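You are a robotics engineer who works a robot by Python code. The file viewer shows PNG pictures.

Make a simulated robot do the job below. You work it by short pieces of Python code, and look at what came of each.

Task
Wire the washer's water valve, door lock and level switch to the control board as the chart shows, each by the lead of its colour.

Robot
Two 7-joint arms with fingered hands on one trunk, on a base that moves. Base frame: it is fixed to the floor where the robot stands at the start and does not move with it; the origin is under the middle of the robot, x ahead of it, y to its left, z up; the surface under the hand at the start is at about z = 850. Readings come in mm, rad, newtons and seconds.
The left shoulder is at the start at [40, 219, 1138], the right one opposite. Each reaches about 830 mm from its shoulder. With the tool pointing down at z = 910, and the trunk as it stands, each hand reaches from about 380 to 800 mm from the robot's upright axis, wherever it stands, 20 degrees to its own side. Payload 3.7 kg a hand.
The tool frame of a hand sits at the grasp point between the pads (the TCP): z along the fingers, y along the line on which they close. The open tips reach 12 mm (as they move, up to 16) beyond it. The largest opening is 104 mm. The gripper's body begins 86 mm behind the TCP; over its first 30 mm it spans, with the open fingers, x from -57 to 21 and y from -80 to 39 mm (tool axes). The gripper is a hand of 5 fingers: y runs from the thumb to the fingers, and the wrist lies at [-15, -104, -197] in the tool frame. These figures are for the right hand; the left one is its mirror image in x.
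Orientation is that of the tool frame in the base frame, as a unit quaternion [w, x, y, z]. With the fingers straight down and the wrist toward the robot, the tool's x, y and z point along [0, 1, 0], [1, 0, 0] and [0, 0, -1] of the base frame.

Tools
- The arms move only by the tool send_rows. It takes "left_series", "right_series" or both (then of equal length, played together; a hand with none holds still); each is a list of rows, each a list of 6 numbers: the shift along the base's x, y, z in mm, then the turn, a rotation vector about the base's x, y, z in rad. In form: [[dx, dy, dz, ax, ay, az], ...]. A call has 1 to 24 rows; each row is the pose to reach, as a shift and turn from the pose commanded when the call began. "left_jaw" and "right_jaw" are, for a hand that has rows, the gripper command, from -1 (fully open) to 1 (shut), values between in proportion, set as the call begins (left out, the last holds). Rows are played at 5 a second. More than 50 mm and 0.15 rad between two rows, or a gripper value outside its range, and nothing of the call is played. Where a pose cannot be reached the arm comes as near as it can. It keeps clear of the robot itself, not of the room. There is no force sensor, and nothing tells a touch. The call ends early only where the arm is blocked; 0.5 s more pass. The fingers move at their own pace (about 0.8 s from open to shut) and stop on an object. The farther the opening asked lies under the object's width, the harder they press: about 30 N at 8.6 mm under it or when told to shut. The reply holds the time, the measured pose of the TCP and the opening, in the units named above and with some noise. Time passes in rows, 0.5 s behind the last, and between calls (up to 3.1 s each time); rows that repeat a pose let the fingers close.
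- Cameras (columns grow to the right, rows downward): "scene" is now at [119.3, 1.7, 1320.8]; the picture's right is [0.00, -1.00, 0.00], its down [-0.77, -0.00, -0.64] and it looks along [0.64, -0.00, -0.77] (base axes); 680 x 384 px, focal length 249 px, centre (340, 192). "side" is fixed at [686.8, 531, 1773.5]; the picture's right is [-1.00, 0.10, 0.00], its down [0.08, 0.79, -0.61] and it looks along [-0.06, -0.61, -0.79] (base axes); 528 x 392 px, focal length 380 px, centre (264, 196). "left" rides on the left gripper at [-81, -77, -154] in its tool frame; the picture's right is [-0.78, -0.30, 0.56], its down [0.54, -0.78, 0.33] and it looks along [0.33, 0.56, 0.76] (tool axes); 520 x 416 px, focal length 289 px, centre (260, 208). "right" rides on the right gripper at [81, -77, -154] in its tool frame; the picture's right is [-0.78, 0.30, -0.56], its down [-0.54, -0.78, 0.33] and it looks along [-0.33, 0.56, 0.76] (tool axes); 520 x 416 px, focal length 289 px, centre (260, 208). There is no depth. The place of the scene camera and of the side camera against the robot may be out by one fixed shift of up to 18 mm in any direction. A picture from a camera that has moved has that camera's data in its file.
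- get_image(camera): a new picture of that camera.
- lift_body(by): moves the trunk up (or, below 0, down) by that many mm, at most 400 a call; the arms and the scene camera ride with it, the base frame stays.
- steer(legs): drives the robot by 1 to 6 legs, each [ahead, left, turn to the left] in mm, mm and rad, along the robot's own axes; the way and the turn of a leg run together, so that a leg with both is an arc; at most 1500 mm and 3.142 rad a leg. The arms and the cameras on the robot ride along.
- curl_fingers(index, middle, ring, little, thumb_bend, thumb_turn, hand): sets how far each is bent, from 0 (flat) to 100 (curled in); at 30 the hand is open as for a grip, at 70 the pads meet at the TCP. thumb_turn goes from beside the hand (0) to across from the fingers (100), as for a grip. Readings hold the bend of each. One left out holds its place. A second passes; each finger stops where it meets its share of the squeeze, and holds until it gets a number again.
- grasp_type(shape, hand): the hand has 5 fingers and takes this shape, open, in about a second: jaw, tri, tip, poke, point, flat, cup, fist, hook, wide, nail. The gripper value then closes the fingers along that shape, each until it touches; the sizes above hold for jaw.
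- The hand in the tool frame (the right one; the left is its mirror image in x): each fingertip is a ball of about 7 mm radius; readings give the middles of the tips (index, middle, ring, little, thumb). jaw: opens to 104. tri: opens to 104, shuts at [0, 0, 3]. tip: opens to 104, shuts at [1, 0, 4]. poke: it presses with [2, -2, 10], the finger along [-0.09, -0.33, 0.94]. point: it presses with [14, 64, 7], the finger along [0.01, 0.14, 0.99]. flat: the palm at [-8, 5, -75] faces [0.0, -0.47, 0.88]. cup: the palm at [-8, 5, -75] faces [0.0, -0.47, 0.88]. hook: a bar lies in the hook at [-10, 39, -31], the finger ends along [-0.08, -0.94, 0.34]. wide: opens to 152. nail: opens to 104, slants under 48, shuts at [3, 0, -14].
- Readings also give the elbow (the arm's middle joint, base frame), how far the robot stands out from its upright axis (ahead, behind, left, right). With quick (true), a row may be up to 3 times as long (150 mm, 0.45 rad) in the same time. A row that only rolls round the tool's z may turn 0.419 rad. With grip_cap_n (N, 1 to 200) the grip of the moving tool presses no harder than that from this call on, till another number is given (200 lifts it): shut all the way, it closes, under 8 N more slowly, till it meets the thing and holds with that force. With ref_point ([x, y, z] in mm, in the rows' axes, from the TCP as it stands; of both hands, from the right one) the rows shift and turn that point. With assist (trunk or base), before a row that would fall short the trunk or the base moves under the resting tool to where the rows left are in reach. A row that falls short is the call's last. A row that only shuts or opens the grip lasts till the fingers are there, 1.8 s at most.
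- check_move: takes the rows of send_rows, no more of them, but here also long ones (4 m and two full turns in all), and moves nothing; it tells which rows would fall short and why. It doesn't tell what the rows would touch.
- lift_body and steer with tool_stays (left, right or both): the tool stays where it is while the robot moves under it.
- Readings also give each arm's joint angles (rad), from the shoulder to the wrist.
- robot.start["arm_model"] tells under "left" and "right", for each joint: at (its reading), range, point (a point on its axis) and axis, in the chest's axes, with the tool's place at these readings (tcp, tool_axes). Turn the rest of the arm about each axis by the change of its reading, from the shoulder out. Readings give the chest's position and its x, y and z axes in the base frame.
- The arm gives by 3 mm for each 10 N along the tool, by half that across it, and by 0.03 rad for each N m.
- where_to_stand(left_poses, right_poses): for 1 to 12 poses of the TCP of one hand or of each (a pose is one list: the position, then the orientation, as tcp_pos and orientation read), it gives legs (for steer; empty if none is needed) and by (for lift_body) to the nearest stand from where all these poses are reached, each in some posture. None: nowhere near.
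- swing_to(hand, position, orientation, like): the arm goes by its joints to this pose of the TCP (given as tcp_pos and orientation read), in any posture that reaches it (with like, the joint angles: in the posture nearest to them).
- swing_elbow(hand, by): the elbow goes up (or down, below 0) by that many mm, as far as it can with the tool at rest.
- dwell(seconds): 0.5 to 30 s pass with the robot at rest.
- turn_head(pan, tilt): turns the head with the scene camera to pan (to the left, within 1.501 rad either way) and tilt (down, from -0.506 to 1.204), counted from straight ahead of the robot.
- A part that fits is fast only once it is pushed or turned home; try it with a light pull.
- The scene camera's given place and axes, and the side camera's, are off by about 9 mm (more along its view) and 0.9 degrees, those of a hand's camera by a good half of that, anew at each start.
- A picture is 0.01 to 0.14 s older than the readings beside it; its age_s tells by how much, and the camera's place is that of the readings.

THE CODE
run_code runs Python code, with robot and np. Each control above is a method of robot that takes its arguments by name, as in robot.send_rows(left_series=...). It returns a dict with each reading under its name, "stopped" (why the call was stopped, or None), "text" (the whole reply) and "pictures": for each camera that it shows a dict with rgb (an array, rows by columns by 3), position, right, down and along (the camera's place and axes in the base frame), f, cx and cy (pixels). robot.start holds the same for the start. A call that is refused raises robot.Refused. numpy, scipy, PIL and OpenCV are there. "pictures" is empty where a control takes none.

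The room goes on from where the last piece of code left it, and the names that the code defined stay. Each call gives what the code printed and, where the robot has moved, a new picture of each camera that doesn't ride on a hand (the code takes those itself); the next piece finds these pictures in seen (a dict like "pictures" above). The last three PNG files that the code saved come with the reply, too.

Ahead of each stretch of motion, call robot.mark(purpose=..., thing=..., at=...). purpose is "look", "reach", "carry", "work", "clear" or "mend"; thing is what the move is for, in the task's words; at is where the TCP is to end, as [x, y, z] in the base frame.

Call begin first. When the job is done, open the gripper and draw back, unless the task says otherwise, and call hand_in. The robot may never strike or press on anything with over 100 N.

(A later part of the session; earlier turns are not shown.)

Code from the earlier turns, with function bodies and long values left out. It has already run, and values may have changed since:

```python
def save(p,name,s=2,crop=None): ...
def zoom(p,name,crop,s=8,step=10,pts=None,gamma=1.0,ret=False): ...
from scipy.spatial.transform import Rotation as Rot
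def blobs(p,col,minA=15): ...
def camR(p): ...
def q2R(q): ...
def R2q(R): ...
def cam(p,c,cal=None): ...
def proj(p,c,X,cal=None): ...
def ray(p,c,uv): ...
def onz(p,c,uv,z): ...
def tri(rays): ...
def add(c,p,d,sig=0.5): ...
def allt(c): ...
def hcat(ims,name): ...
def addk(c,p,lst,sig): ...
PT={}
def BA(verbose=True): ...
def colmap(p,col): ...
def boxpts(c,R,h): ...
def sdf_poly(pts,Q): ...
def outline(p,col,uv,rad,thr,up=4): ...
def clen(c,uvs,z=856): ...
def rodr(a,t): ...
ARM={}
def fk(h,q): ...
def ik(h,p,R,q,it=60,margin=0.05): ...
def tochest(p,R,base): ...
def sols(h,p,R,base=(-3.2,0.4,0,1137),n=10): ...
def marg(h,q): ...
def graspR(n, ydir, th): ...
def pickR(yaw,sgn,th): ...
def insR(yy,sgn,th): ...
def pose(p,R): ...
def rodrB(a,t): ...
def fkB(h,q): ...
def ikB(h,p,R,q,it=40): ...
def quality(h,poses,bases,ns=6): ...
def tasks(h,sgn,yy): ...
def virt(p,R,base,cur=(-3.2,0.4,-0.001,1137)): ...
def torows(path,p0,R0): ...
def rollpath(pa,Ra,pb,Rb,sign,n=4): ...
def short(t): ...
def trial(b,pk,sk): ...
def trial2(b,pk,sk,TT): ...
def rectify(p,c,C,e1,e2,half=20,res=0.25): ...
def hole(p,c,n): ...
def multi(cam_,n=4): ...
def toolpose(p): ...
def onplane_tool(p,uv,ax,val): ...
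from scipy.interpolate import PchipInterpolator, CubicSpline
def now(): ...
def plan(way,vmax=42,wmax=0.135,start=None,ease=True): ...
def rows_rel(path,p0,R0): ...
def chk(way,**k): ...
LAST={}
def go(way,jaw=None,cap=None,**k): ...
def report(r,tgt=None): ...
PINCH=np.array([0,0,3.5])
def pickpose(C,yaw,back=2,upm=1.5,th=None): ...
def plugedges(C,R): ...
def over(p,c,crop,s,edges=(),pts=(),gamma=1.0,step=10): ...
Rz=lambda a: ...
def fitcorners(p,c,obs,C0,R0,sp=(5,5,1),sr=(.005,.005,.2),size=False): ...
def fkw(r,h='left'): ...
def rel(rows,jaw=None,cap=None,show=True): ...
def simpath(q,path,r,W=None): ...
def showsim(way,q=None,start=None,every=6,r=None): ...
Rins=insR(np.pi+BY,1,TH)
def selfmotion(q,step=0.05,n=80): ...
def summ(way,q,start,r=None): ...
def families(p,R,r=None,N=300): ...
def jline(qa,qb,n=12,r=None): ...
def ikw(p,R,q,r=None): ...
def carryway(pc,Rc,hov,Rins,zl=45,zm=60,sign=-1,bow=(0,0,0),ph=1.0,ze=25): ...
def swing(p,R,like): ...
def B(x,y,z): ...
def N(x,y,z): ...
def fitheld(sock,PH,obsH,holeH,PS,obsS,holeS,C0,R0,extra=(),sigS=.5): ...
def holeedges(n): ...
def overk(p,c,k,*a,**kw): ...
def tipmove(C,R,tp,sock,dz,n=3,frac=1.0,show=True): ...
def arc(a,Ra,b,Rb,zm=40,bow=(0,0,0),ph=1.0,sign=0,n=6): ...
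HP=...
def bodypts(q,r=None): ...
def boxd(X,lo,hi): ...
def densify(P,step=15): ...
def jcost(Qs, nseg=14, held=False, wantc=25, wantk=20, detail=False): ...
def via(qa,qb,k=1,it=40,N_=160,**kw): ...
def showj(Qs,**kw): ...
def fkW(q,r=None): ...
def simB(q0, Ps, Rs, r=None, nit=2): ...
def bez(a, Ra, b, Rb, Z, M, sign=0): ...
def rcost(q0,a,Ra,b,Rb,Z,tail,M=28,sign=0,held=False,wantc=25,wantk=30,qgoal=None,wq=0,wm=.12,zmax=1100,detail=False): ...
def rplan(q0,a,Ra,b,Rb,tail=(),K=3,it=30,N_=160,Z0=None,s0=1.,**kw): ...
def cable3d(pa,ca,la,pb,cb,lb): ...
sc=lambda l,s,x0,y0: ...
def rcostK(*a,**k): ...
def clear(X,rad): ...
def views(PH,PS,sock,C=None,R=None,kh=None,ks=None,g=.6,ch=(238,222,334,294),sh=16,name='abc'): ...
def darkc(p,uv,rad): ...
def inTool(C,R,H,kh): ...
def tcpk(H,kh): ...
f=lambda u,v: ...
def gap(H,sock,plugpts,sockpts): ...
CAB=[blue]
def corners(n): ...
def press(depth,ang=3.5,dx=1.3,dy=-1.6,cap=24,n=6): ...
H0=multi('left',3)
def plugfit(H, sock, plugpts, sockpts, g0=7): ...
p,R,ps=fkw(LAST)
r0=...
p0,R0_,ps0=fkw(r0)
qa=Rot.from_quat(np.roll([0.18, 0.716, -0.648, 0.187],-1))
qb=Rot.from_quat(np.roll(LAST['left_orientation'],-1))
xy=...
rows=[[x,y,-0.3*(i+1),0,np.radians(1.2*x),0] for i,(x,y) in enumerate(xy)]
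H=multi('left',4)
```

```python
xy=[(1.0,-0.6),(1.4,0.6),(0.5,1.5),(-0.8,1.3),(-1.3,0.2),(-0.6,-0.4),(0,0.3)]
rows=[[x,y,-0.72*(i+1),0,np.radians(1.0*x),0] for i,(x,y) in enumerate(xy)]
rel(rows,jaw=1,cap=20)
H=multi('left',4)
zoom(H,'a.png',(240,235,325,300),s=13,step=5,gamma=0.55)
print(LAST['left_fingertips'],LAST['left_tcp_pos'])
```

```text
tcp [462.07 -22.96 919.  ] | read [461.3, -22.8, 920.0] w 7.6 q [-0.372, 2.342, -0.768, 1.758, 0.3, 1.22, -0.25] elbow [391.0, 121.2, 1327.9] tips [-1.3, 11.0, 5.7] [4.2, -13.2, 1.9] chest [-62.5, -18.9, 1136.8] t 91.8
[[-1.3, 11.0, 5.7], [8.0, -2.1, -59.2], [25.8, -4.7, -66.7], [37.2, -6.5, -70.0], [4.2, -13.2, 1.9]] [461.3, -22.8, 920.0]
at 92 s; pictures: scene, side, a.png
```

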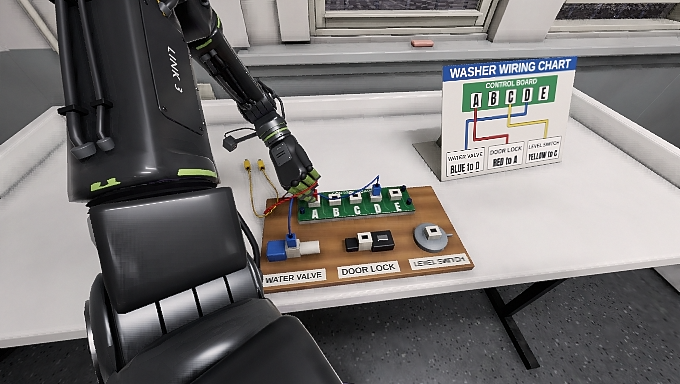

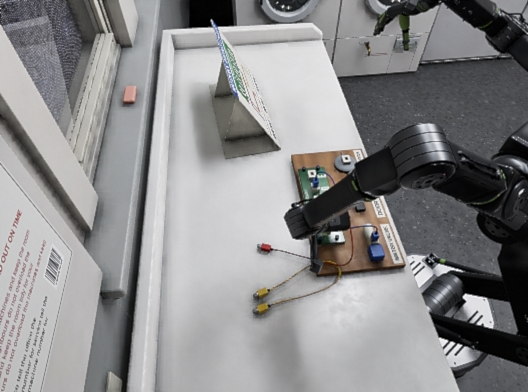

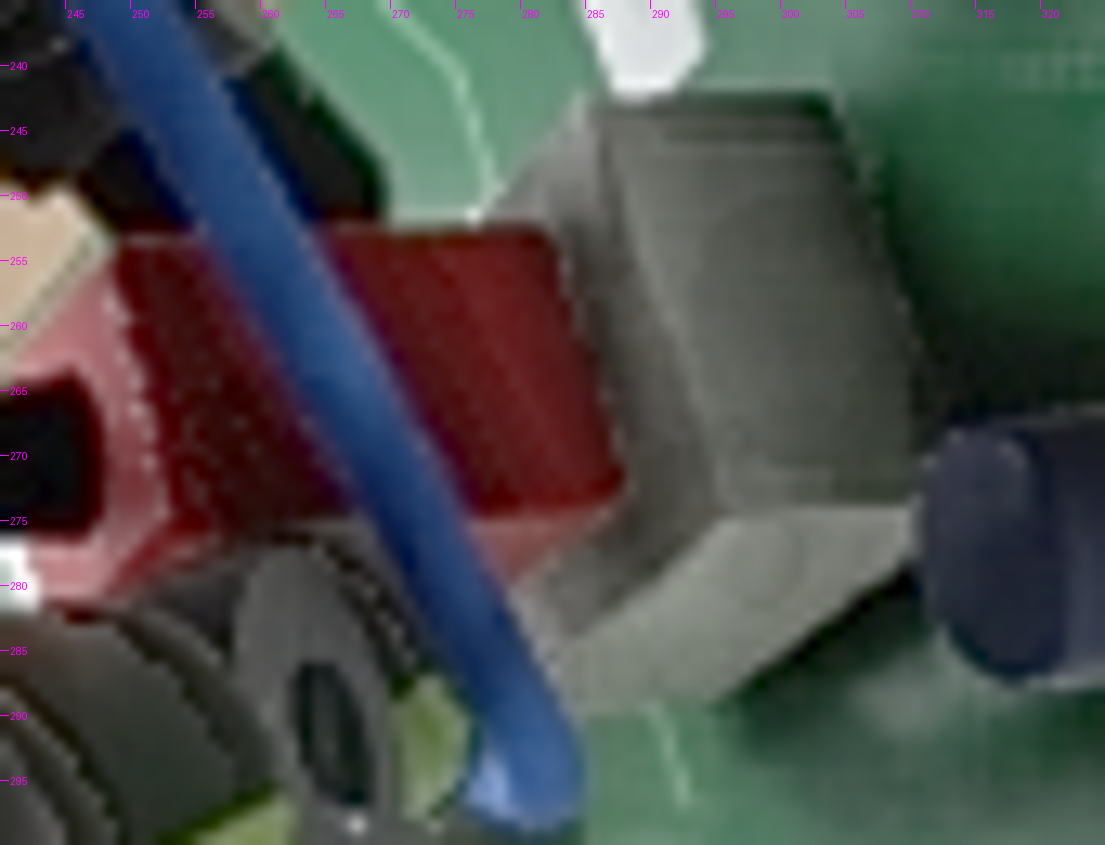

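```python
x1=plugfit(H,'A',[((-1,1,0),(282.3,252.1)),((1,1,0),(288.6,273.3)),((-1,1,1),(248.3,253.2)),((1,1,1),(253.5,276.0))],[((-1,1),(285.5,242.7)),((1,1),(296,274.6))])
# earlier state with the same two socket corners, for comparison
x0=plugfit(H0,'A',[((-1,1,0),(288.2,251.4)),((1,1,0),(295.6,272.0)),((-1,1,1),(255.0,253.2)),((1,1,1),(260.8,275.5))],[((-1,1),(298.5,242)),((1,1),(309.7,273.0))])
gap(H,'A',[(np.array([12.3,7.3,8.8]),(282.3,252.1)),(np.array([12.3,-7.3,8.8]),(288.6,273.3))],[((-1,1),(285.5,242.7)),((1,1),(296,274.6))])
gap(H0,'A',[(np.array([12.3,7.3,8.8]),(288.2,251.4)),(np.array([12.3,-7.3,8.8]),(295.6,272.0))],[((-1,1),(298.5,242)),((1,1),(309.7,273.0))])
```

```text
A gap 1.89 xy [0.51 0.99] tilt [ 1.93 -1.04 -2.5 ] sd [1.53 0.7  1.8 ] cam [-1.59 -2.35  2.56] res [ 0.1   0.1  -0.53 -0.34  0.47  0.49 -0.09 -0.23 -0.27 -0.8   0.31  0.73]
A gap 7.09 xy [0.57 0.89] tilt [ 3.42 -0.24 -0.73] sd [1.48 0.7  1.74] cam [-1.48 -0.57  0.7 ] res [ 0.23  0.05 -0.65 -0.26  0.33  0.46  0.04 -0.23 -0.31 -0.88  0.34  0.84]
A gap 1.30 [-1.74 -2.68  1.13  1.3   0.4  -0.09] [-0.15  1.18  0.05 -1.76 -0.6  -1.37  0.64  1.83 -0.12 -0.49 -0.69  0.99 -0.22]
A gap 6.78 [-1.61 -0.78 -0.19  6.78  0.27 -0.05] [ 0.88  0.63 -0.92 -1.02 -0.73 -1.78  0.74  2.14 -0.05  0.46 -1.35  0.68 -0.13]
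at 92 s; pictures: none, as the robot has not moved
```

```python
Hb=H
xy=[(1.6,-1.2),(2.0,0.8),(0,1.6),(-1.6,0),(0,-1.2)]
rows=[[x,y,-0.1*(i+1),0,np.radians(1.0*x),0] for i,(x,y) in enumerate(xy)]
rel(rows,jaw=1,cap=20)
H=multi('left',4)
zoom(H,'a.png',(240,235,325,300),s=13,step=5,gamma=0.55)
print(LAST['left_fingertips'],LAST['left_tcp_pos'])
```

```text
tcp [460.07 -23.3  917.68] | read [462.4, -24.5, 917.2] w 7.7 q [-0.377, 2.34, -0.761, 1.758, 0.291, 1.215, -0.241] elbow [393.8, 121.1, 1330.8] tips [-1.2, 9.6, 5.6] [3.1, -13.5, 2.6] chest [-62.6, -18.8, 1136.8] t 93.2
[[-1.2, 9.6, 5.6], [8.0, -2.1, -59.2], [25.8, -4.7, -66.7], [37.2, -6.5, -70.0], [3.1, -13.5, 2.6]] [462.4, -24.5, 917.2]
at 93 s; pictures: scene, side, a.png
```

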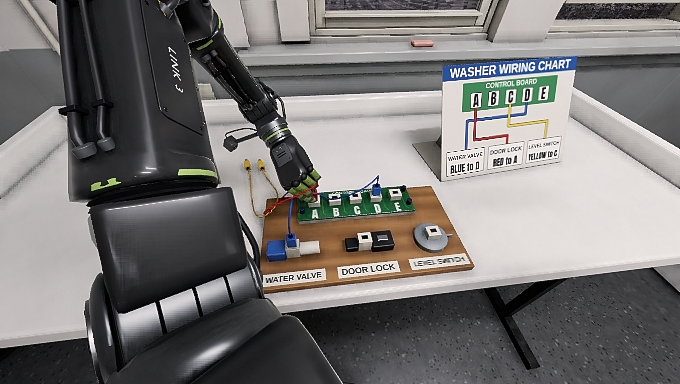

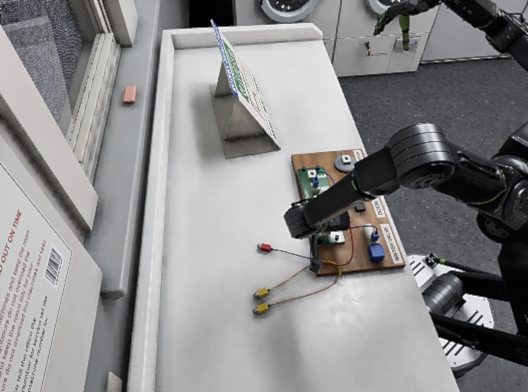

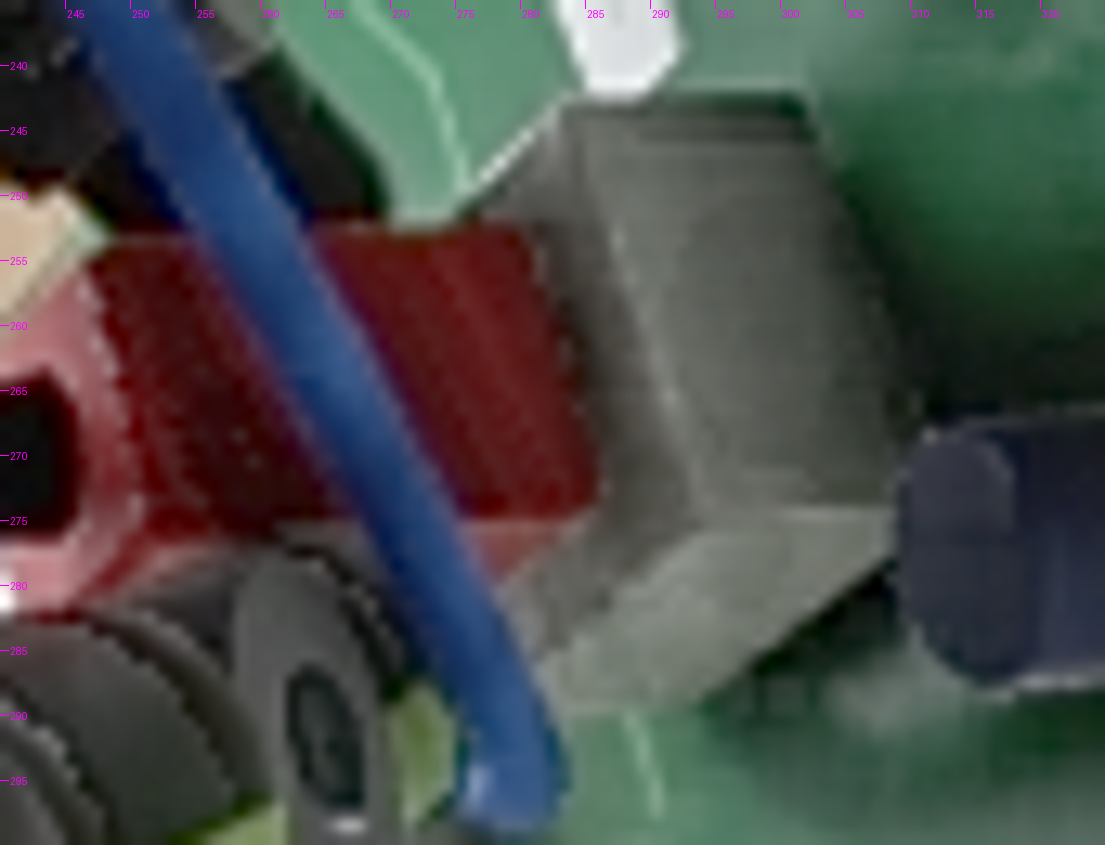

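```python
rel([[-0.3,1.2,4],[-0.7,2.4,8],[-1,3.3,11.5],[-1,3.5,13.5],[-1,3.5,15],[-1,3.5,15]],jaw=1,cap=10)
H=multi('left',4); S=multi('scene',4); Sd=multi('side',4)
zoom(H,'a.png',(240,235,325,300),s=13,step=5,gamma=0.55)
zoom(S,'b.png',(230,130,400,270),s=6,step=10,gamma=0.8)
zoom(Sd,'c.png',(240,160,400,330),s=6,step=10,gamma=0.8)
print(LAST['left_fingertips'],LAST['left_tcp_pos'])
```

```text
tcp [460.19 -23.26 919.89] | read [462.6, -23.8, 921.5] w 7.2 q [-0.356, 2.353, -0.775, 1.773, 0.288, 1.216, -0.237] elbow [389.9, 117.9, 1336.3] tips [-2.2, 11.1, 4.6] [1.6, -14.1, 3.1] chest [-59.1, -20.5, 1136.5] t 94.5
[[-2.2, 11.1, 4.6], [8.0, -2.1, -59.2], [25.8, -4.7, -66.7], [37.2, -6.5, -70.0], [1.6, -14.1, 3.1]] [462.6, -23.8, 921.5]
at 95 s; pictures: scene, side, a.png, b.png, c.png
```

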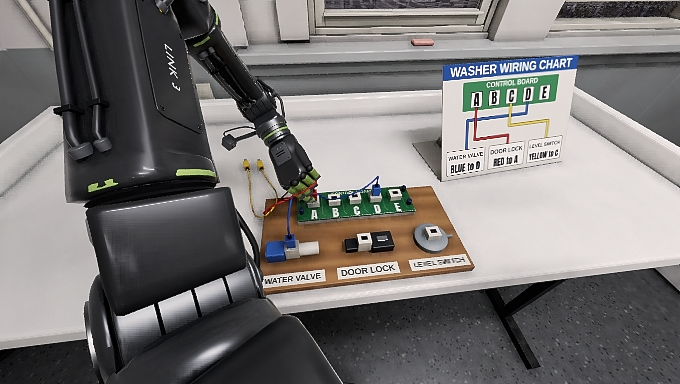

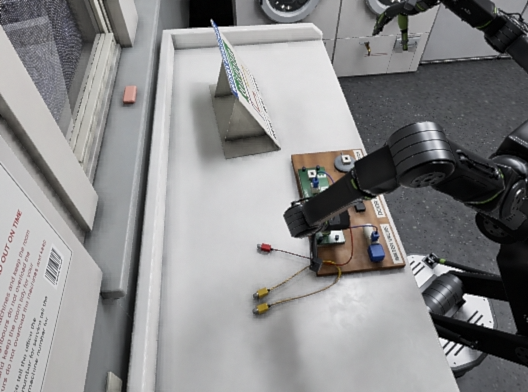

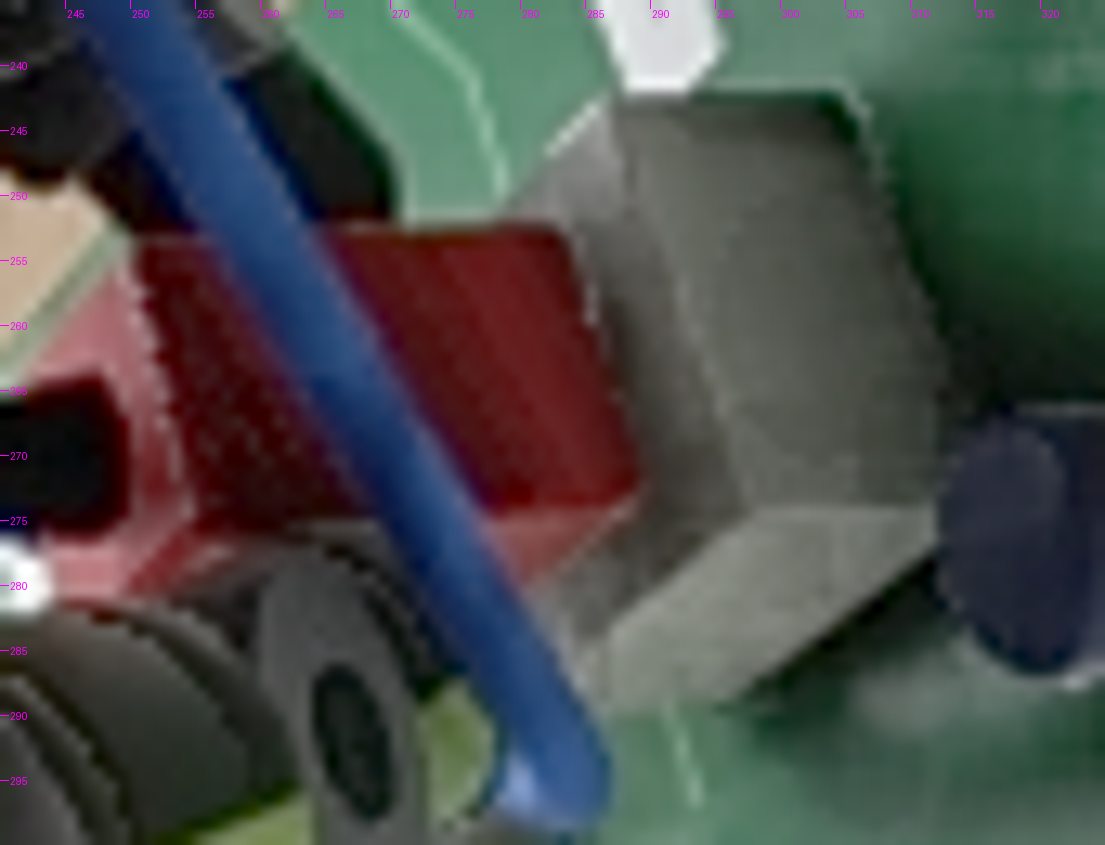

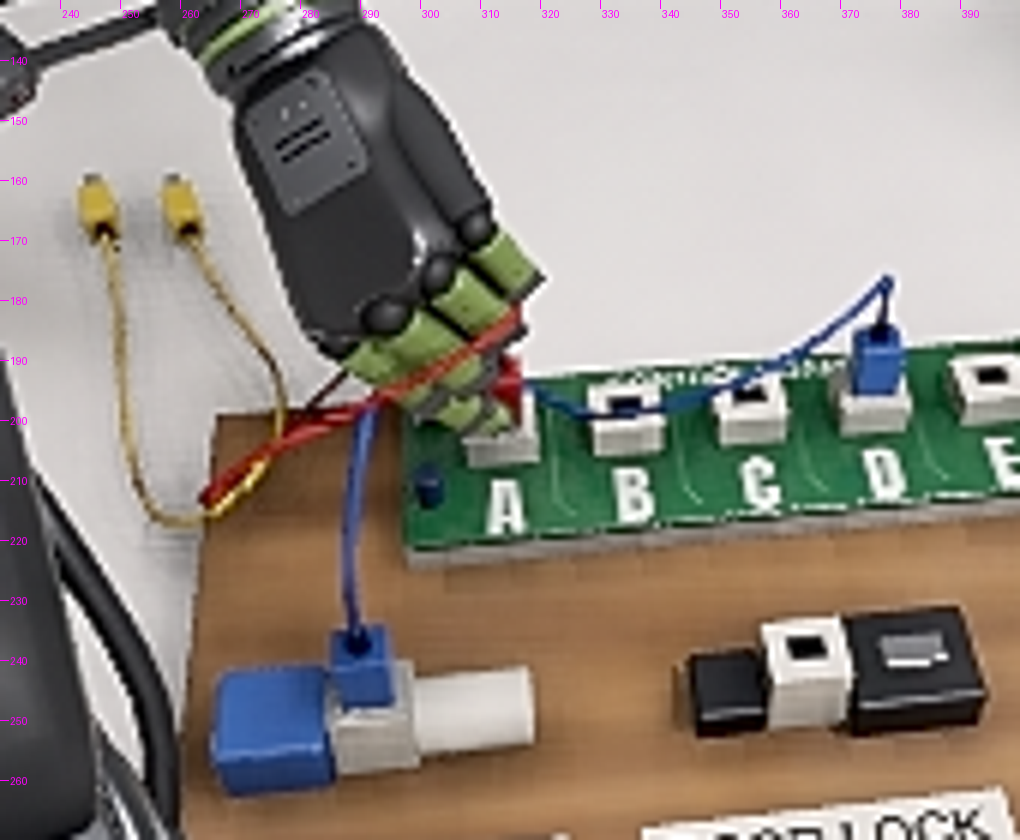

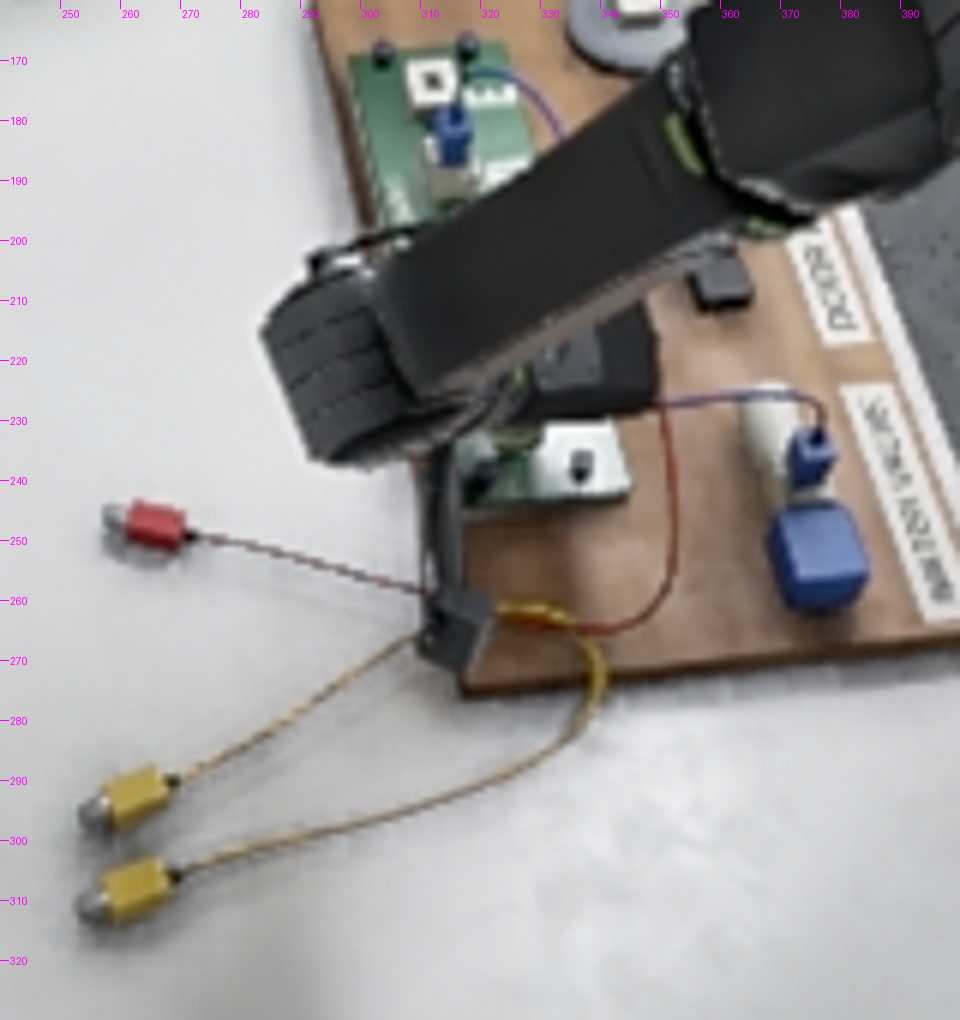

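```python
zoom(Sd,'a.png',(250,236,286,260),s=28,step=2,gamma=0.9)
zoom(Sd,'b.png',(248,282,284,318),s=24,step=2,gamma=0.9)
print(blobs(Sd,'r'),blobs(Sd,'y'))
```

```text
[(np.float64(266.0), np.float64(248.0), 46), (np.float64(328.5), np.float64(264.0), 20)] [(np.float64(263.4), np.float64(292.9), 40), (np.float64(263.0), np.float64(308.4), 53)]
at 95 s; pictures: a.png, b.png
```

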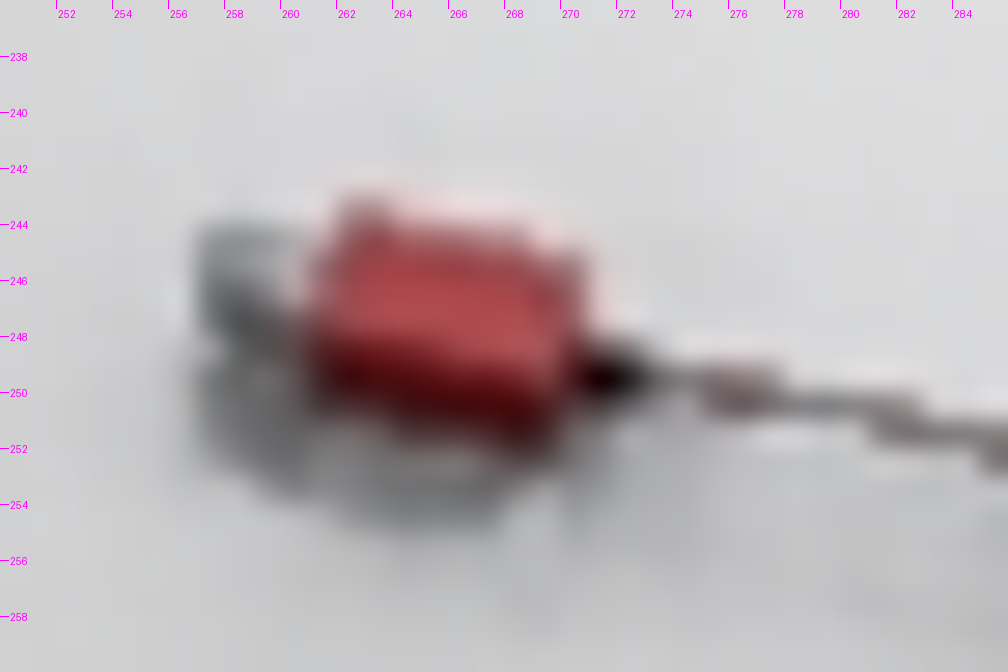

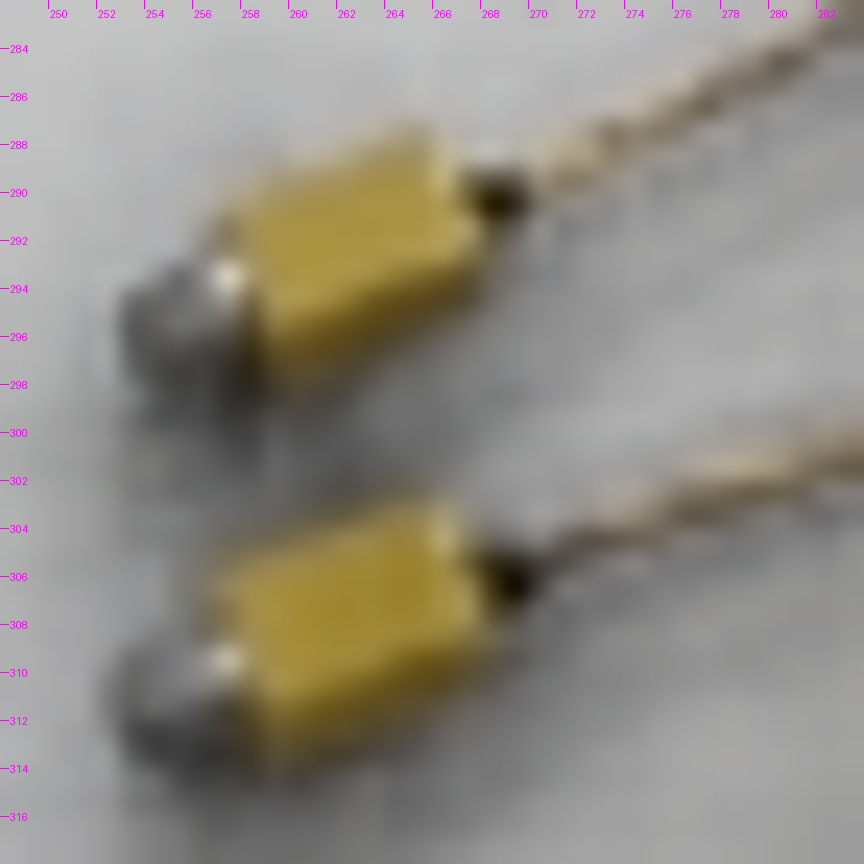

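```python
def plug_from(Sd,c,b,n,cam='side'):
    C=onz(Sd,cam,c,861); Bq=onz(Sd,cam,b,861); Nq=onz(Sd,cam,n,861); d=Nq-Bq
    print(C,'yaw',np.degrees(np.arctan2(d[1],d[0])),'len',np.linalg.norm(d)); return C,np.arctan2(d[1],d[0])
R1,yR1=plug_from(Sd,(265.9,247.8),(271.6,249.4),(257.2,246.3))
Y2,yY2=plug_from(Sd,(262.9,292.7),(268.8,290.4),(253.5,296.3))
Y1,yY1=plug_from(Sd,(262.8,308.3),(269.1,306.2),(253,311.6))
print(ARM['left']['rng'].T)
for th in (38,):
    p,R=pickpose(R1,yR1)
    for f in families(p,R): print(f[0],round(f[1],2),'elb',f[2][3].round(0))
print(len(CAB),[c.shape for c in CAB],[c[[0,-1]].round(0) for c in CAB])
print(HP)
```

```text
[630.53  -5.67 861.  ] yaw -19.455909650381717 len 41.22401858803204
[650.94 125.1  861.  ] yaw 16.735861538255662 len 42.1946354706852
[654.97 166.15 861.  ] yaw 13.606650579494168 len 42.378320881398714
[[-1.15 -0.4  -2.57  0.03 -2.86 -2.01 -3.  ]
 [ 2.97  2.57  2.57  2.51  2.86  2.01  3.  ]]
[ 0.3   0.07  0.68  1.98 -0.74 -1.54  1.47] 0.47 elb [234.  -5. 841.]
[-0.7   2.   -0.02  1.98 -2.29  1.37  0.26] 0.45 elb [ 440.  142. 1225.]
[ 0.36  0.01  0.74  1.98  2.36  1.47 -1.73] 0.41 elb [226. -29. 845.]
[ 1.4   1.51 -1.83  1.98 -2.53  1.66 -0.06] 0.33 elb [ 428.  209. 1125.]
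[ 0.68  1.51 -1.08  1.98 -2.56  1.69 -0.1 ] 0.3 elb [ 425.  214. 1113.]
[ 1.82 -0.11  2.27  1.98  0.1  -0.2  -0.9 ] 0.29 elb [ 297. -203. 1203.]
[-0.73  2.2  -0.14  1.98  0.94 -1.2  -2.74] 0.26 elb [ 435.   93. 1261.]
[ 1.71 -0.2   2.15  1.98 -0.52 -0.23 -0.17] 0.21 elb [ 278. -219. 1168.]
[ 1.96  0.03  2.42  1.98 -2.37  0.29  1.43] 0.14 elb [ 326. -171. 1243.]
[ 1.73 -0.18  2.18  1.98  2.74  0.21  2.83] 0.13 elb [ 282. -216. 1177.]
[-0.06  0.77  0.23  1.98 -0.11 -1.89  2.23] 0.11 elb [335. 185. 912.]
[ 1.31 -0.35  1.73  1.98  2.1   0.57 -2.49] 0.05 elb [ 230. -227. 1054.]
[ 1.03 -0.35  1.45  1.98 -1.05 -0.81  0.87] 0.05 elb [ 212. -203.  983.]
1 [(71, 3)] [array([[ 465., -178.,  905.],
       [ 341.,   20.,  905.]])]
[[   0.    0.    4.    8.]
 [   0.   22.    4.    8.]
 [   0.  -22.    4.    9.]
 [   0.   35.  -25.   10.]
 [   0.  -38.  -25.   12.]
 [  12.    5.  -30.    9.]
 [  28.   35.  -36.    9.]
 [  28.    3.  -36.    9.]
 [  45.   30.  -50.    9.]
 [  45.   20.  -75.   15.]
 [ -10.   20.  -75.   16.]
 [   0.  -40.  -70.   20.]
 [  15.  -20. -110.   40.]
 [ -81.  -77. -160.   30.]
 [ -45.  -80. -170.   22.]]
at 95 s; pictures: none, as the robot has not moved
```

```python
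redA=densify([(462,-27,935),(455,-28,965),(425,-15,975),(410,40,950),(425,80,915),(470,80,890),(550,35,870),(600,5,861)])
yel=densify([(625,118,861),(520,90,875),(450,80,905),(440,110,890),(480,150,860),(630,160,861)])
CAB[:]=[CAB[0],redA,yel]
pc,Rc=now(); q=np.array(LAST['left_joint angles'])
ret=[(pc+np.array(d),Rc) for d in ([0,0,6],[2,1,22],[8,3,45])]
ql=simpath(q,ret,LAST)[-1][0]; print(ql)
pP,RP=pickpose(R1,yR1); hov=pP+[0,0,48]
tail=[(pP+[0,0,24],RP),(pP,RP)]
way,qe,Z=rplan(ql,ret[-1][0],Rc,hov,RP,tail=tail,it=30)
qp=simpath(qe,tail,LAST)[-1][0]
lift=[(pP+[0,0,z],RP) for z in (8,20,35)]; ql2=simpath(qp,lift,LAST)[-1][0]
hv=PT['DL']+[0,0,47]-Rins@PINCH
w2,qe2,Z2=rplan(ql2,lift[-1][0],RP,hv,Rins,tail=[(hv-[0,0,15],Rins),(hv-[0,0,32],Rins)],held=True,it=25)
```

```text
[-0.29  2.43 -0.81  1.74  0.29  1.33 -0.2 ]
{'cost': 856.53, 'L': 254.41, 'rot': 241.38, 'clear': 48.6, 'arm': 27.89, 'cable': -71.15, 'm': 0.19, 'mend': 0.24, 'err': 0.01}
   [512.  -7. 968.] [-0.16  2.26 -0.98  1.63  0.48  1.38 -0.2 ] clr 55 cab 28 elb [ 380.  172. 1322.]
   [547.  -4. 976.] [ 0.06  2.17 -1.16  1.65  0.64  1.3  -0.47] clr 69 cab 50 elb [ 370.  218. 1300.]
   [559. -16. 985.] [ 0.27  2.19 -1.26  1.82  0.66  1.01 -1.08] clr 62 cab 47 elb [ 347.  248. 1302.]
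   [581. -24. 989.] [ 0.47  2.24 -1.25  2.02  0.6   0.41 -1.7 ] clr 60 cab 39 elb [ 319.  275. 1301.]
   [621. -16. 980.] [ 0.42  2.2  -1.08  2.16  0.41 -0.35 -2.02] clr 55 cab 65 elb [ 334.  264. 1297.]
   [646.  -5. 956.] [-0.12  2.2  -0.64  2.15  0.57 -0.9  -2.33] clr 71 cab 57 elb [ 384.  180. 1312.]
   [633.  -4. 922.] [-0.51  2.34 -0.34  2.07  0.96 -1.07 -2.66] clr 58 cab 32 elb [ 405.   92. 1316.]
   [627.  -4. 913.] [-0.58  2.38 -0.29  2.04  1.07 -1.08 -2.76] clr 49 cab 29 elb [ 407.   73. 1315.]
   end [-0.76  2.32 -0.21  1.98  0.98 -1.09 -2.65]
{'cost': 691.29, 'L': 346.88, 'rot': 154.48, 'clear': 12.06, 'arm': 74.7, 'cable': -45.16, 'm': 0.12, 'mend': 0.13, 'err': 0.01}
   [615. -17. 921.] [-0.49  2.31 -0.21  1.98  1.34 -1.1  -2.66] clr 39 cab 43 elb [ 406.  100. 1313.]
   [593. -35. 945.] [-0.28  2.21 -0.2   1.97  1.61 -1.1  -2.54] clr 38 cab 33 elb [ 397.  149. 1311.]
   [563. -52. 963.] [-0.05  2.13 -0.25  1.99  1.8  -1.08 -2.43] clr 49 cab 31 elb [ 386.  192. 1301.]
   [529. -62. 979.] [ 0.21  2.1  -0.41  2.06  1.97 -1.03 -2.33] clr 52 cab 27 elb [ 369.  231. 1290.]
   [489. -68. 989.] [ 0.5   2.12 -0.65  2.15  2.16 -0.9  -2.33] clr 56 cab 23 elb [ 343.  269. 1280.]
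   [434. -84. 983.] [ 0.75  2.1  -0.92  2.23  2.41 -0.83 -2.5 ] clr 46 cab 33 elb [ 331.  297. 1252.]
   [ 363. -117.  959.] [ 0.87  1.94 -1.18  2.23  2.68 -0.85 -2.72] clr 20 cab 26 elb [ 358.  292. 1206.]
   [ 344. -127.  952.] [ 0.88  1.88 -1.23  2.21  2.74 -0.86 -2.77] clr 12 cab -45 elb [ 369.  284. 1193.]
   end [ 0.86  1.84 -1.31  2.19  2.73 -0.81 -2.86]
at 95 s; pictures: none, as the robot has not moved
```

```python
CAB[1]=redA[6:]
print(np.degrees(Rot.from_matrix(RP@Rc.T).as_rotvec()))
qg=np.array([-0.7,2.0,-0.02,1.98,-2.29,1.37,0.26])
res_=[]
for sg in (1,-1):
    way_,qe_,Z_=rplan(ql,ret[-1][0],Rc,hov,RP,tail=tail,it=35,sign=sg,qgoal=qg,wq=120)
    res_.append((way_,qe_,Z_))
```

```text
[ 47.85 -63.68 -99.35]
{'cost': 2409.36, 'L': 393.99, 'rot': 299.88, 'clear': 41.65, 'arm': 27.89, 'cable': -35.2, 'm': 0.06, 'mend': 0.11, 'err': 0.04}
   [489.   4. 978.] [ 0.05  2.43 -1.16  1.96  0.6   1.07 -0.25] clr 63 cab 21 elb [ 326.  190. 1366.]
   [542.  18. 989.] [ 0.45  2.25 -1.53  1.99  1.08  1.07 -0.39] clr 79 cab 68 elb [ 318.  276. 1301.]
   [622.   2. 982.] [ 0.63  1.94 -1.64  1.79  1.52  1.22  0.02] clr 42 cab 27 elb [ 365.  282. 1214.]
   [684. -33. 957.] [ 0.67  1.81 -1.51  1.63  1.7   0.83  0.79] clr 67 cab 56 elb [ 387.  267. 1181.]
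   [698. -57. 927.] [ 0.46  1.78 -1.14  1.47  0.93  0.33  1.99] clr 55 cab 88 elb [ 399.  251. 1184.]
   [673. -51. 909.] [ 0.01  1.99 -0.75  1.72  0.73 -0.15  2.53] clr 42 cab 77 elb [ 398.  217. 1254.]
   [636. -15. 911.] [-0.01  1.79 -0.41  2.04  0.74 -1.39  2.91] clr 47 cab 50 elb [ 415.  222. 1197.]
   [627.  -4. 913.] [-0.08  1.55 -0.17  2.04  0.64 -1.77  2.95] clr 49 cab 46 elb [ 419.  225. 1124.]
   end [-0.06  1.37 -0.23  1.98  0.46 -1.77  2.9 ]
{'cost': 1366.79, 'L': 212.3, 'rot': 217.58, 'clear': 35.4, 'arm': 27.89, 'cable': -29.9, 'm': 0.14, 'mend': 0.2, 'err': 0.01}
   [507. -16. 970.] [ 0.05  2.3  -1.06  1.82  0.42  1.12 -0.52] clr 52 cab 5 elb [ 351.  204. 1336.]
   [546.  -7. 973.] [ 0.4   2.21 -1.33  1.88  0.54  0.9  -1.01] clr 49 cab 30 elb [ 332.  266. 1299.]
   [568.   1. 972.] [ 0.55  2.21 -1.39  1.93  0.47  0.65 -1.44] clr 40 cab 35 elb [ 319.  286. 1286.]
   [587.  -2. 971.] [ 0.58  2.24 -1.32  2.09  0.29  0.13 -1.77] clr 36 cab 47 elb [ 310.  290. 1290.]
   [607. -14. 968.] [ 0.26  2.21 -1.01  2.25  0.22 -0.55 -1.95] clr 40 cab 50 elb [ 346.  241. 1310.]
   [623. -19. 953.] [-0.23  2.23 -0.54  2.23  0.55 -1.02 -2.24] clr 50 cab 37 elb [ 391.  158. 1314.]
   [627.  -8. 922.] [-0.55  2.39 -0.33  2.08  0.97 -1.06 -2.61] clr 53 cab 42 elb [ 403.   77. 1321.]
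   [627.  -4. 913.] [-0.6   2.42 -0.31  2.04  1.08 -1.04 -2.73] clr 49 cab 47 elb [ 404.   61. 1320.]
   end [-0.78  2.36 -0.23  1.98  0.99 -1.06 -2.63]
at 95 s; pictures: none, as the robot has not moved
```

```python
qh,ok=ikw(hov,RP,qg); print(qh,ok)
jline(ql,qh,10)
def seedZ(Qs,a,Ra,b,Rb,K=3,sign=0,M=28):
    A=np.array(LAST['chest axes']).T; c=np.array(LAST['chest position'])
    Qs=np.array(Qs); t=np.linspace(0,1,M+1)[1:]
    qq=PchipInterpolator(np.linspace(0,1,len(Qs)),Qs)(t); p,R,_,_=fkB('left',qq); p=c+p@A.T; R=A@R
    P0,R0=bez(a,Ra,b,Rb,np.zeros((1,K,6)),M,sign)
    O=np.c_[p-P0[0],Rot.from_matrix(R@R0[0].transpose(0,2,1)).as_rotvec()]
    Bs=np.array([np.sin(np.pi*(k+1)*t)/(k+1) for k in range(K)]).T
    return np.linalg.lstsq(Bs,O,rcond=None)[0]
Z0=seedZ([ql,qh],ret[-1][0],Rc,hov,RP); print(Z0)
wayb,qeb,Zb=rplan(ql,ret[-1][0],Rc,hov,RP,tail=tail,it=40,Z0=Z0,s0=.5,qgoal=qg,wq=120)
```

```text
[-0.44  2.01 -0.14  2.04 -2.22  1.42  0.15] True
tcp [468. -20. 965.] nose [-0.05  0.37 -0.93] elb [ 371.  120. 1353.] wr [ 568.   75. 1141.] cam [ 534.  133. 1056.]
tcp [440.   8. 942.] nose [ 0.02  0.48 -0.88] elb [ 379.  124. 1343.] wr [ 561.   59. 1123.] cam [ 539.  133. 1046.]
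tcp [426.  39. 924.] nose [ 0.13  0.55 -0.82] elb [ 386.  128. 1333.] wr [ 553.   42. 1107.] cam [ 548.  127. 1039.]
tcp [425.  67. 909.] nose [ 0.27  0.58 -0.77] elb [ 393.  132. 1323.] wr [ 544.   27. 1094.] cam [ 560.  116. 1034.]
tcp [438.  90. 896.] nose [ 0.44  0.56 -0.71] elb [ 400.  136. 1313.] wr [ 534.   12. 1083.] cam [ 572.   99. 1031.]
tcp [461. 103. 886.] nose [ 0.6   0.48 -0.64] elb [ 405.  140. 1302.] wr [ 523.   -2. 1074.] cam [ 583.   77. 1030.]
tcp [493. 105. 880.] nose [ 0.75  0.36 -0.55] elb [ 411.  144. 1291.] wr [ 512.  -16. 1067.] cam [ 591.   50. 1033.]
tcp [529.  94. 877.] nose [ 0.87  0.2  -0.45] elb [ 415.  149. 1280.] wr [ 500.  -28. 1062.] cam [ 595.   21. 1040.]
tcp [566.  71. 881.] nose [ 0.95  0.02 -0.33] elb [ 419.  153. 1270.] wr [ 489.  -39. 1059.] cam [ 593.  -10. 1051.]
tcp [599.  37. 892.] nose [ 0.97 -0.16 -0.17] elb [ 423.  158. 1259.] wr [ 477.  -49. 1059.] cam [ 585.  -40. 1066.]
tcp [627.  -4. 913.] nose [ 0.94 -0.33 -0.  ] elb [ 426.  163. 1248.] wr [ 466.  -58. 1060.] cam [ 572.  -67. 1084.]
[[-86.79 114.99 -56.34   0.28   0.32  -0.07]
 [-45.35 -23.41  12.02  -0.12   0.1   -0.03]
 [ -2.35  -1.71 -12.99   0.     0.01  -0.  ]]
{'cost': 817.41, 'L': 272.92, 'rot': 197.98, 'clear': 29.57, 'arm': 27.89, 'cable': -68.72, 'm': 0.12, 'mend': 0.4, 'err': 0.01}
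   [477.  38. 954.] [-0.29  2.21 -0.85  1.49  0.11  1.63 -0.44] clr 36 cab 15 elb [ 399.  159. 1303.]
   [491.  77. 946.] [-0.45  2.07 -0.59  1.25 -0.28  1.88 -0.75] clr 30 cab 34 elb [ 423.  159. 1258.]
   [506.  70. 945.] [-0.58  2.21 -0.33  1.37 -0.7   1.77 -1.04] clr 30 cab 41 elb [ 424.  111. 1280.]
   [520.  56. 945.] [-0.44  2.35 -0.32  1.71 -1.07  1.45 -1.13] clr 32 cab 48 elb [ 396.  102. 1326.]
   [537.  56. 941.] [-0.2   2.39 -0.48  2.   -1.39  1.12 -0.97] clr 33 cab 51 elb [ 365.  139. 1354.]
   [567.  47. 931.] [-0.13  2.39 -0.61  2.14 -1.79  0.89 -0.43] clr 52 cab 47 elb [ 358.  153. 1356.]
   [614.   8. 917.] [-0.38  2.24 -0.35  2.09 -2.11  1.14  0.18] clr 53 cab 44 elb [ 404.  132. 1308.]
   [627.  -4. 913.] [-0.51  2.22 -0.22  2.04 -2.13  1.23  0.29] clr 49 cab 47 elb [ 418.  115. 1291.]
   end [-0.72  2.17 -0.12  1.98 -2.22  1.23  0.38]
at 95 s; pictures: none, as the robot has not moved
```

```python
ret=[(pc+np.array(d),Rc) for d in ([0,0,3],[2,1,22],[10,5,48],[22,12,66])]
print(summ(ret,q,(pc,Rc)))
robot.mark(purpose='clear',thing='red lead plug in socket A',at=list(map(float,ret[-1][0])))
rel([[0,0,-0.5],[0,0,0],[1,0.5,10],[4,2,28],[11,5,48],[20,11,62],[22,12,66]],jaw=0.42,cap=10)
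H=multi('left',3); S=multi('scene',4); Sd=multi('side',4)
save(H,'a.png',2)
zoom(S,'b.png',(230,130,400,270),s=6,step=10,gamma=0.8)
zoom(Sd,'c.png',(240,160,400,330),s=6,step=10,gamma=0.8)
```

```text
('ok', 'minm 0.13 endm 0.13 dq 0.06', 'minelb 1341', 'q', array([-0.28,  2.44, -0.83,  1.67,  0.29,  1.42, -0.18]), 'elb', array([ 366.,  122., 1357.]))
tcp [484.42 -12.09 988.42] | read [484.8, -12.1, 989.5] w 31.2 q [-0.145, 2.363, -0.799, 1.669, 0.161, 1.398, -0.049] elbow [362.7, 157.3, 1348.8] tips [-0.1, 21.7, 4.5] [-1.1, -22.8, 3.0] chest [-60.4, -20.0, 1137.0] t 96.9
at 97 s; pictures: scene, side, a.png, b.png, c.png
```

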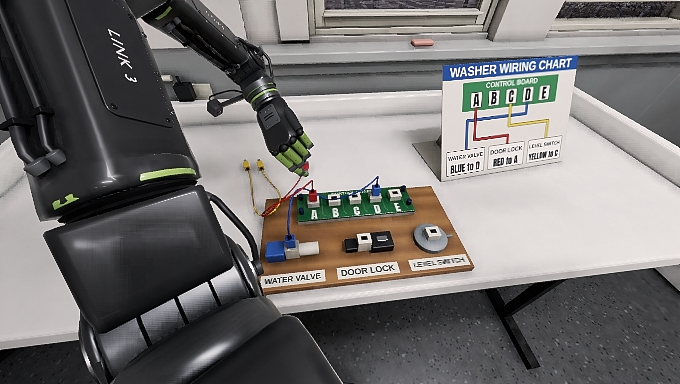

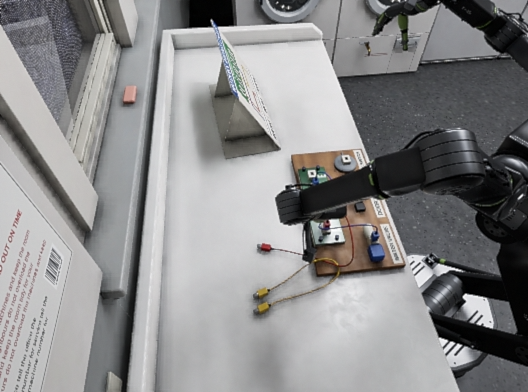

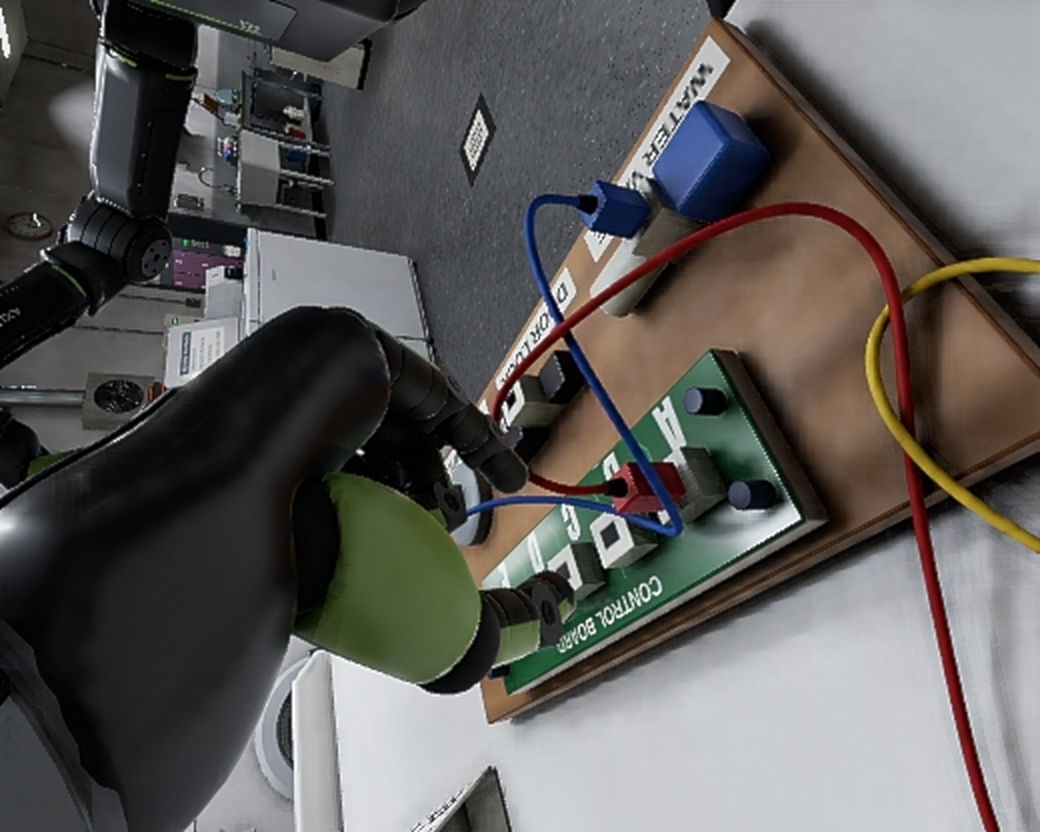

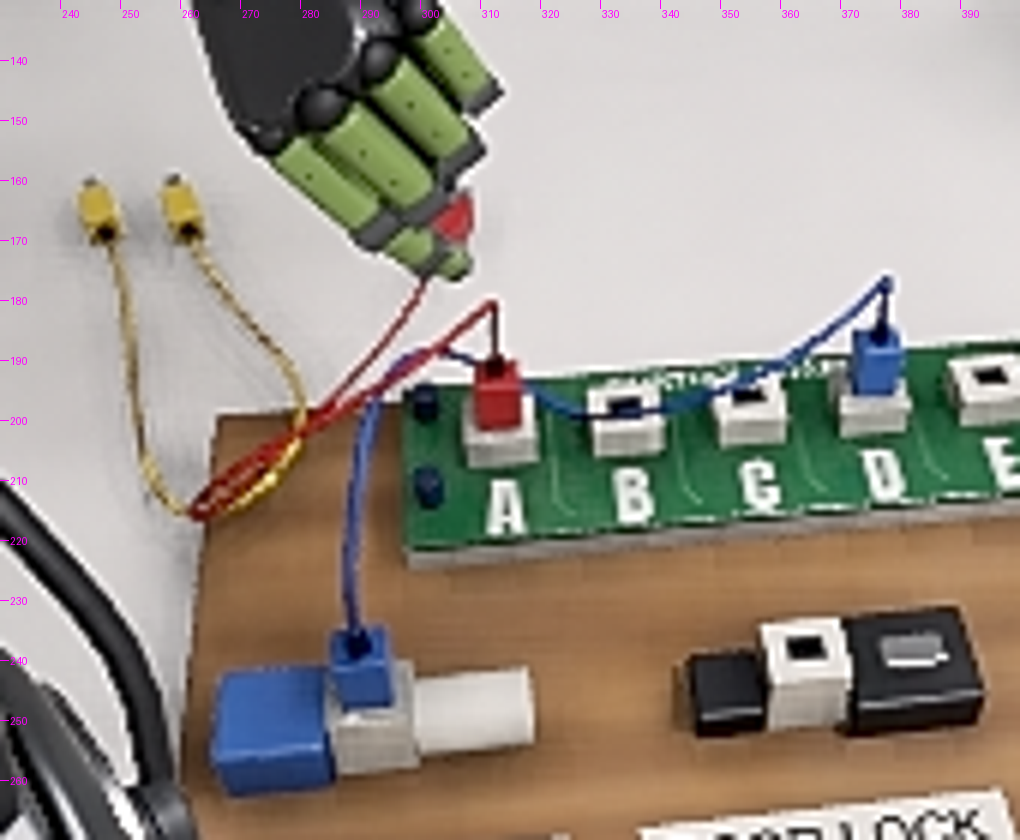

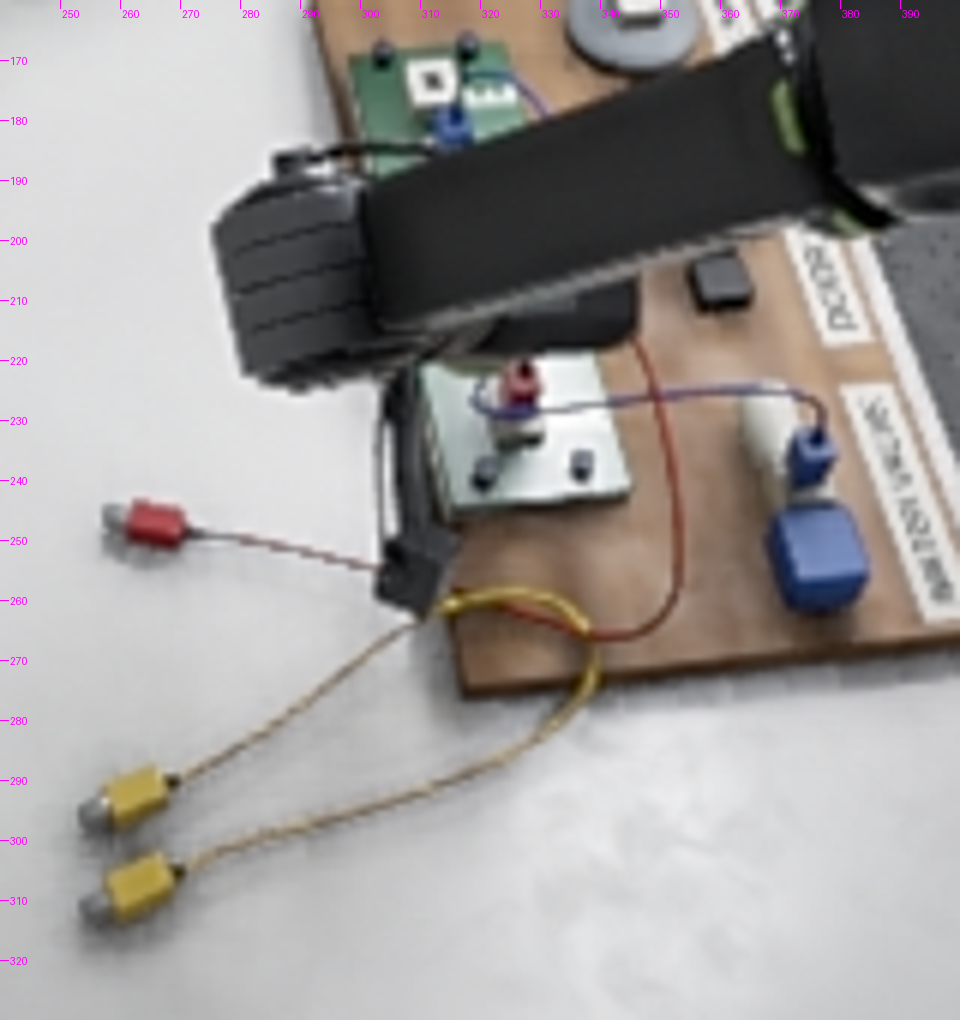

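```python
lh=sc([(497,410),(520,370),(570,322),(640,270),(720,228),(790,209),(840,218),(875,255),(895,310),(905,400),(918,520),(945,660),(990,830)],2,0,0)
ls=sc([(625,315),(638,340),(655,390),(672,470),(680,550),(672,600),(640,632),(595,635),(530,615),(460,592),(375,567),(330,555)],6,240,160)
c3=cable3d(H,'left',lh,Sd,'side',ls); print(c3[::25].round(0),c3[-1])
lh2=sc([(612,490),(570,490),(535,478),(505,440),(497,410),(520,370),(570,322),(640,270),(720,228),(790,209)],2,0,0)
lsc=sc([(497,362),(495,330),(493,302),(440,345),(380,390),(300,435),(240,470),(200,510)],6,230,130)
c4=cable3d(H,'left',lh2,S,'scene',lsc); print(c4[::18].round(0),c4[-1])
R1,yR1=plug_from(Sd,(265.9,247.7),(271.6,249.0),(257.2,246.3))
```

```text
[[426. -25. 977.]
 [420.  -9. 972.]
 [417.   9. 964.]
 [415.  26. 956.]
 [414.  41. 948.]
 [413.  54. 937.]
 [413.  66. 927.]
 [416.  77. 916.]
 [424.  86. 908.]
 [434.  87. 896.]
 [449.  84. 892.]
 [478.  90. 923.]
 [489.  82. 919.]
 [500.  76. 919.]
 [510.  67. 913.]
 [520.  57. 903.]
 [533.  56. 911.]
 [545.  53. 914.]
 [556.  52. 920.]
 [564.  63. 944.]
 [568.  79. 974.]
 [570.  89. 992.]] [570.88  91.56 996.72]
[[465. -29. 933.]
 [464. -29. 950.]
 [460. -29. 964.]
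 [450. -28. 973.]
 [439. -24. 980.]
 [430. -15. 980.]
 [424.  -4. 975.]
 [420.   7. 968.]
 [418.  19. 962.]
 [417.  30. 956.]
 [415.  41. 950.]
 [415.  51. 943.]
 [416.  60. 936.]
 [416.  68. 929.]
 [417.  75. 920.]] [417.61  80.85 912.73]
[630.5   -5.99 861.  ] yaw -17.728378789669883 len 40.94883021227304
at 97 s; pictures: none, as the robot has not moved
```

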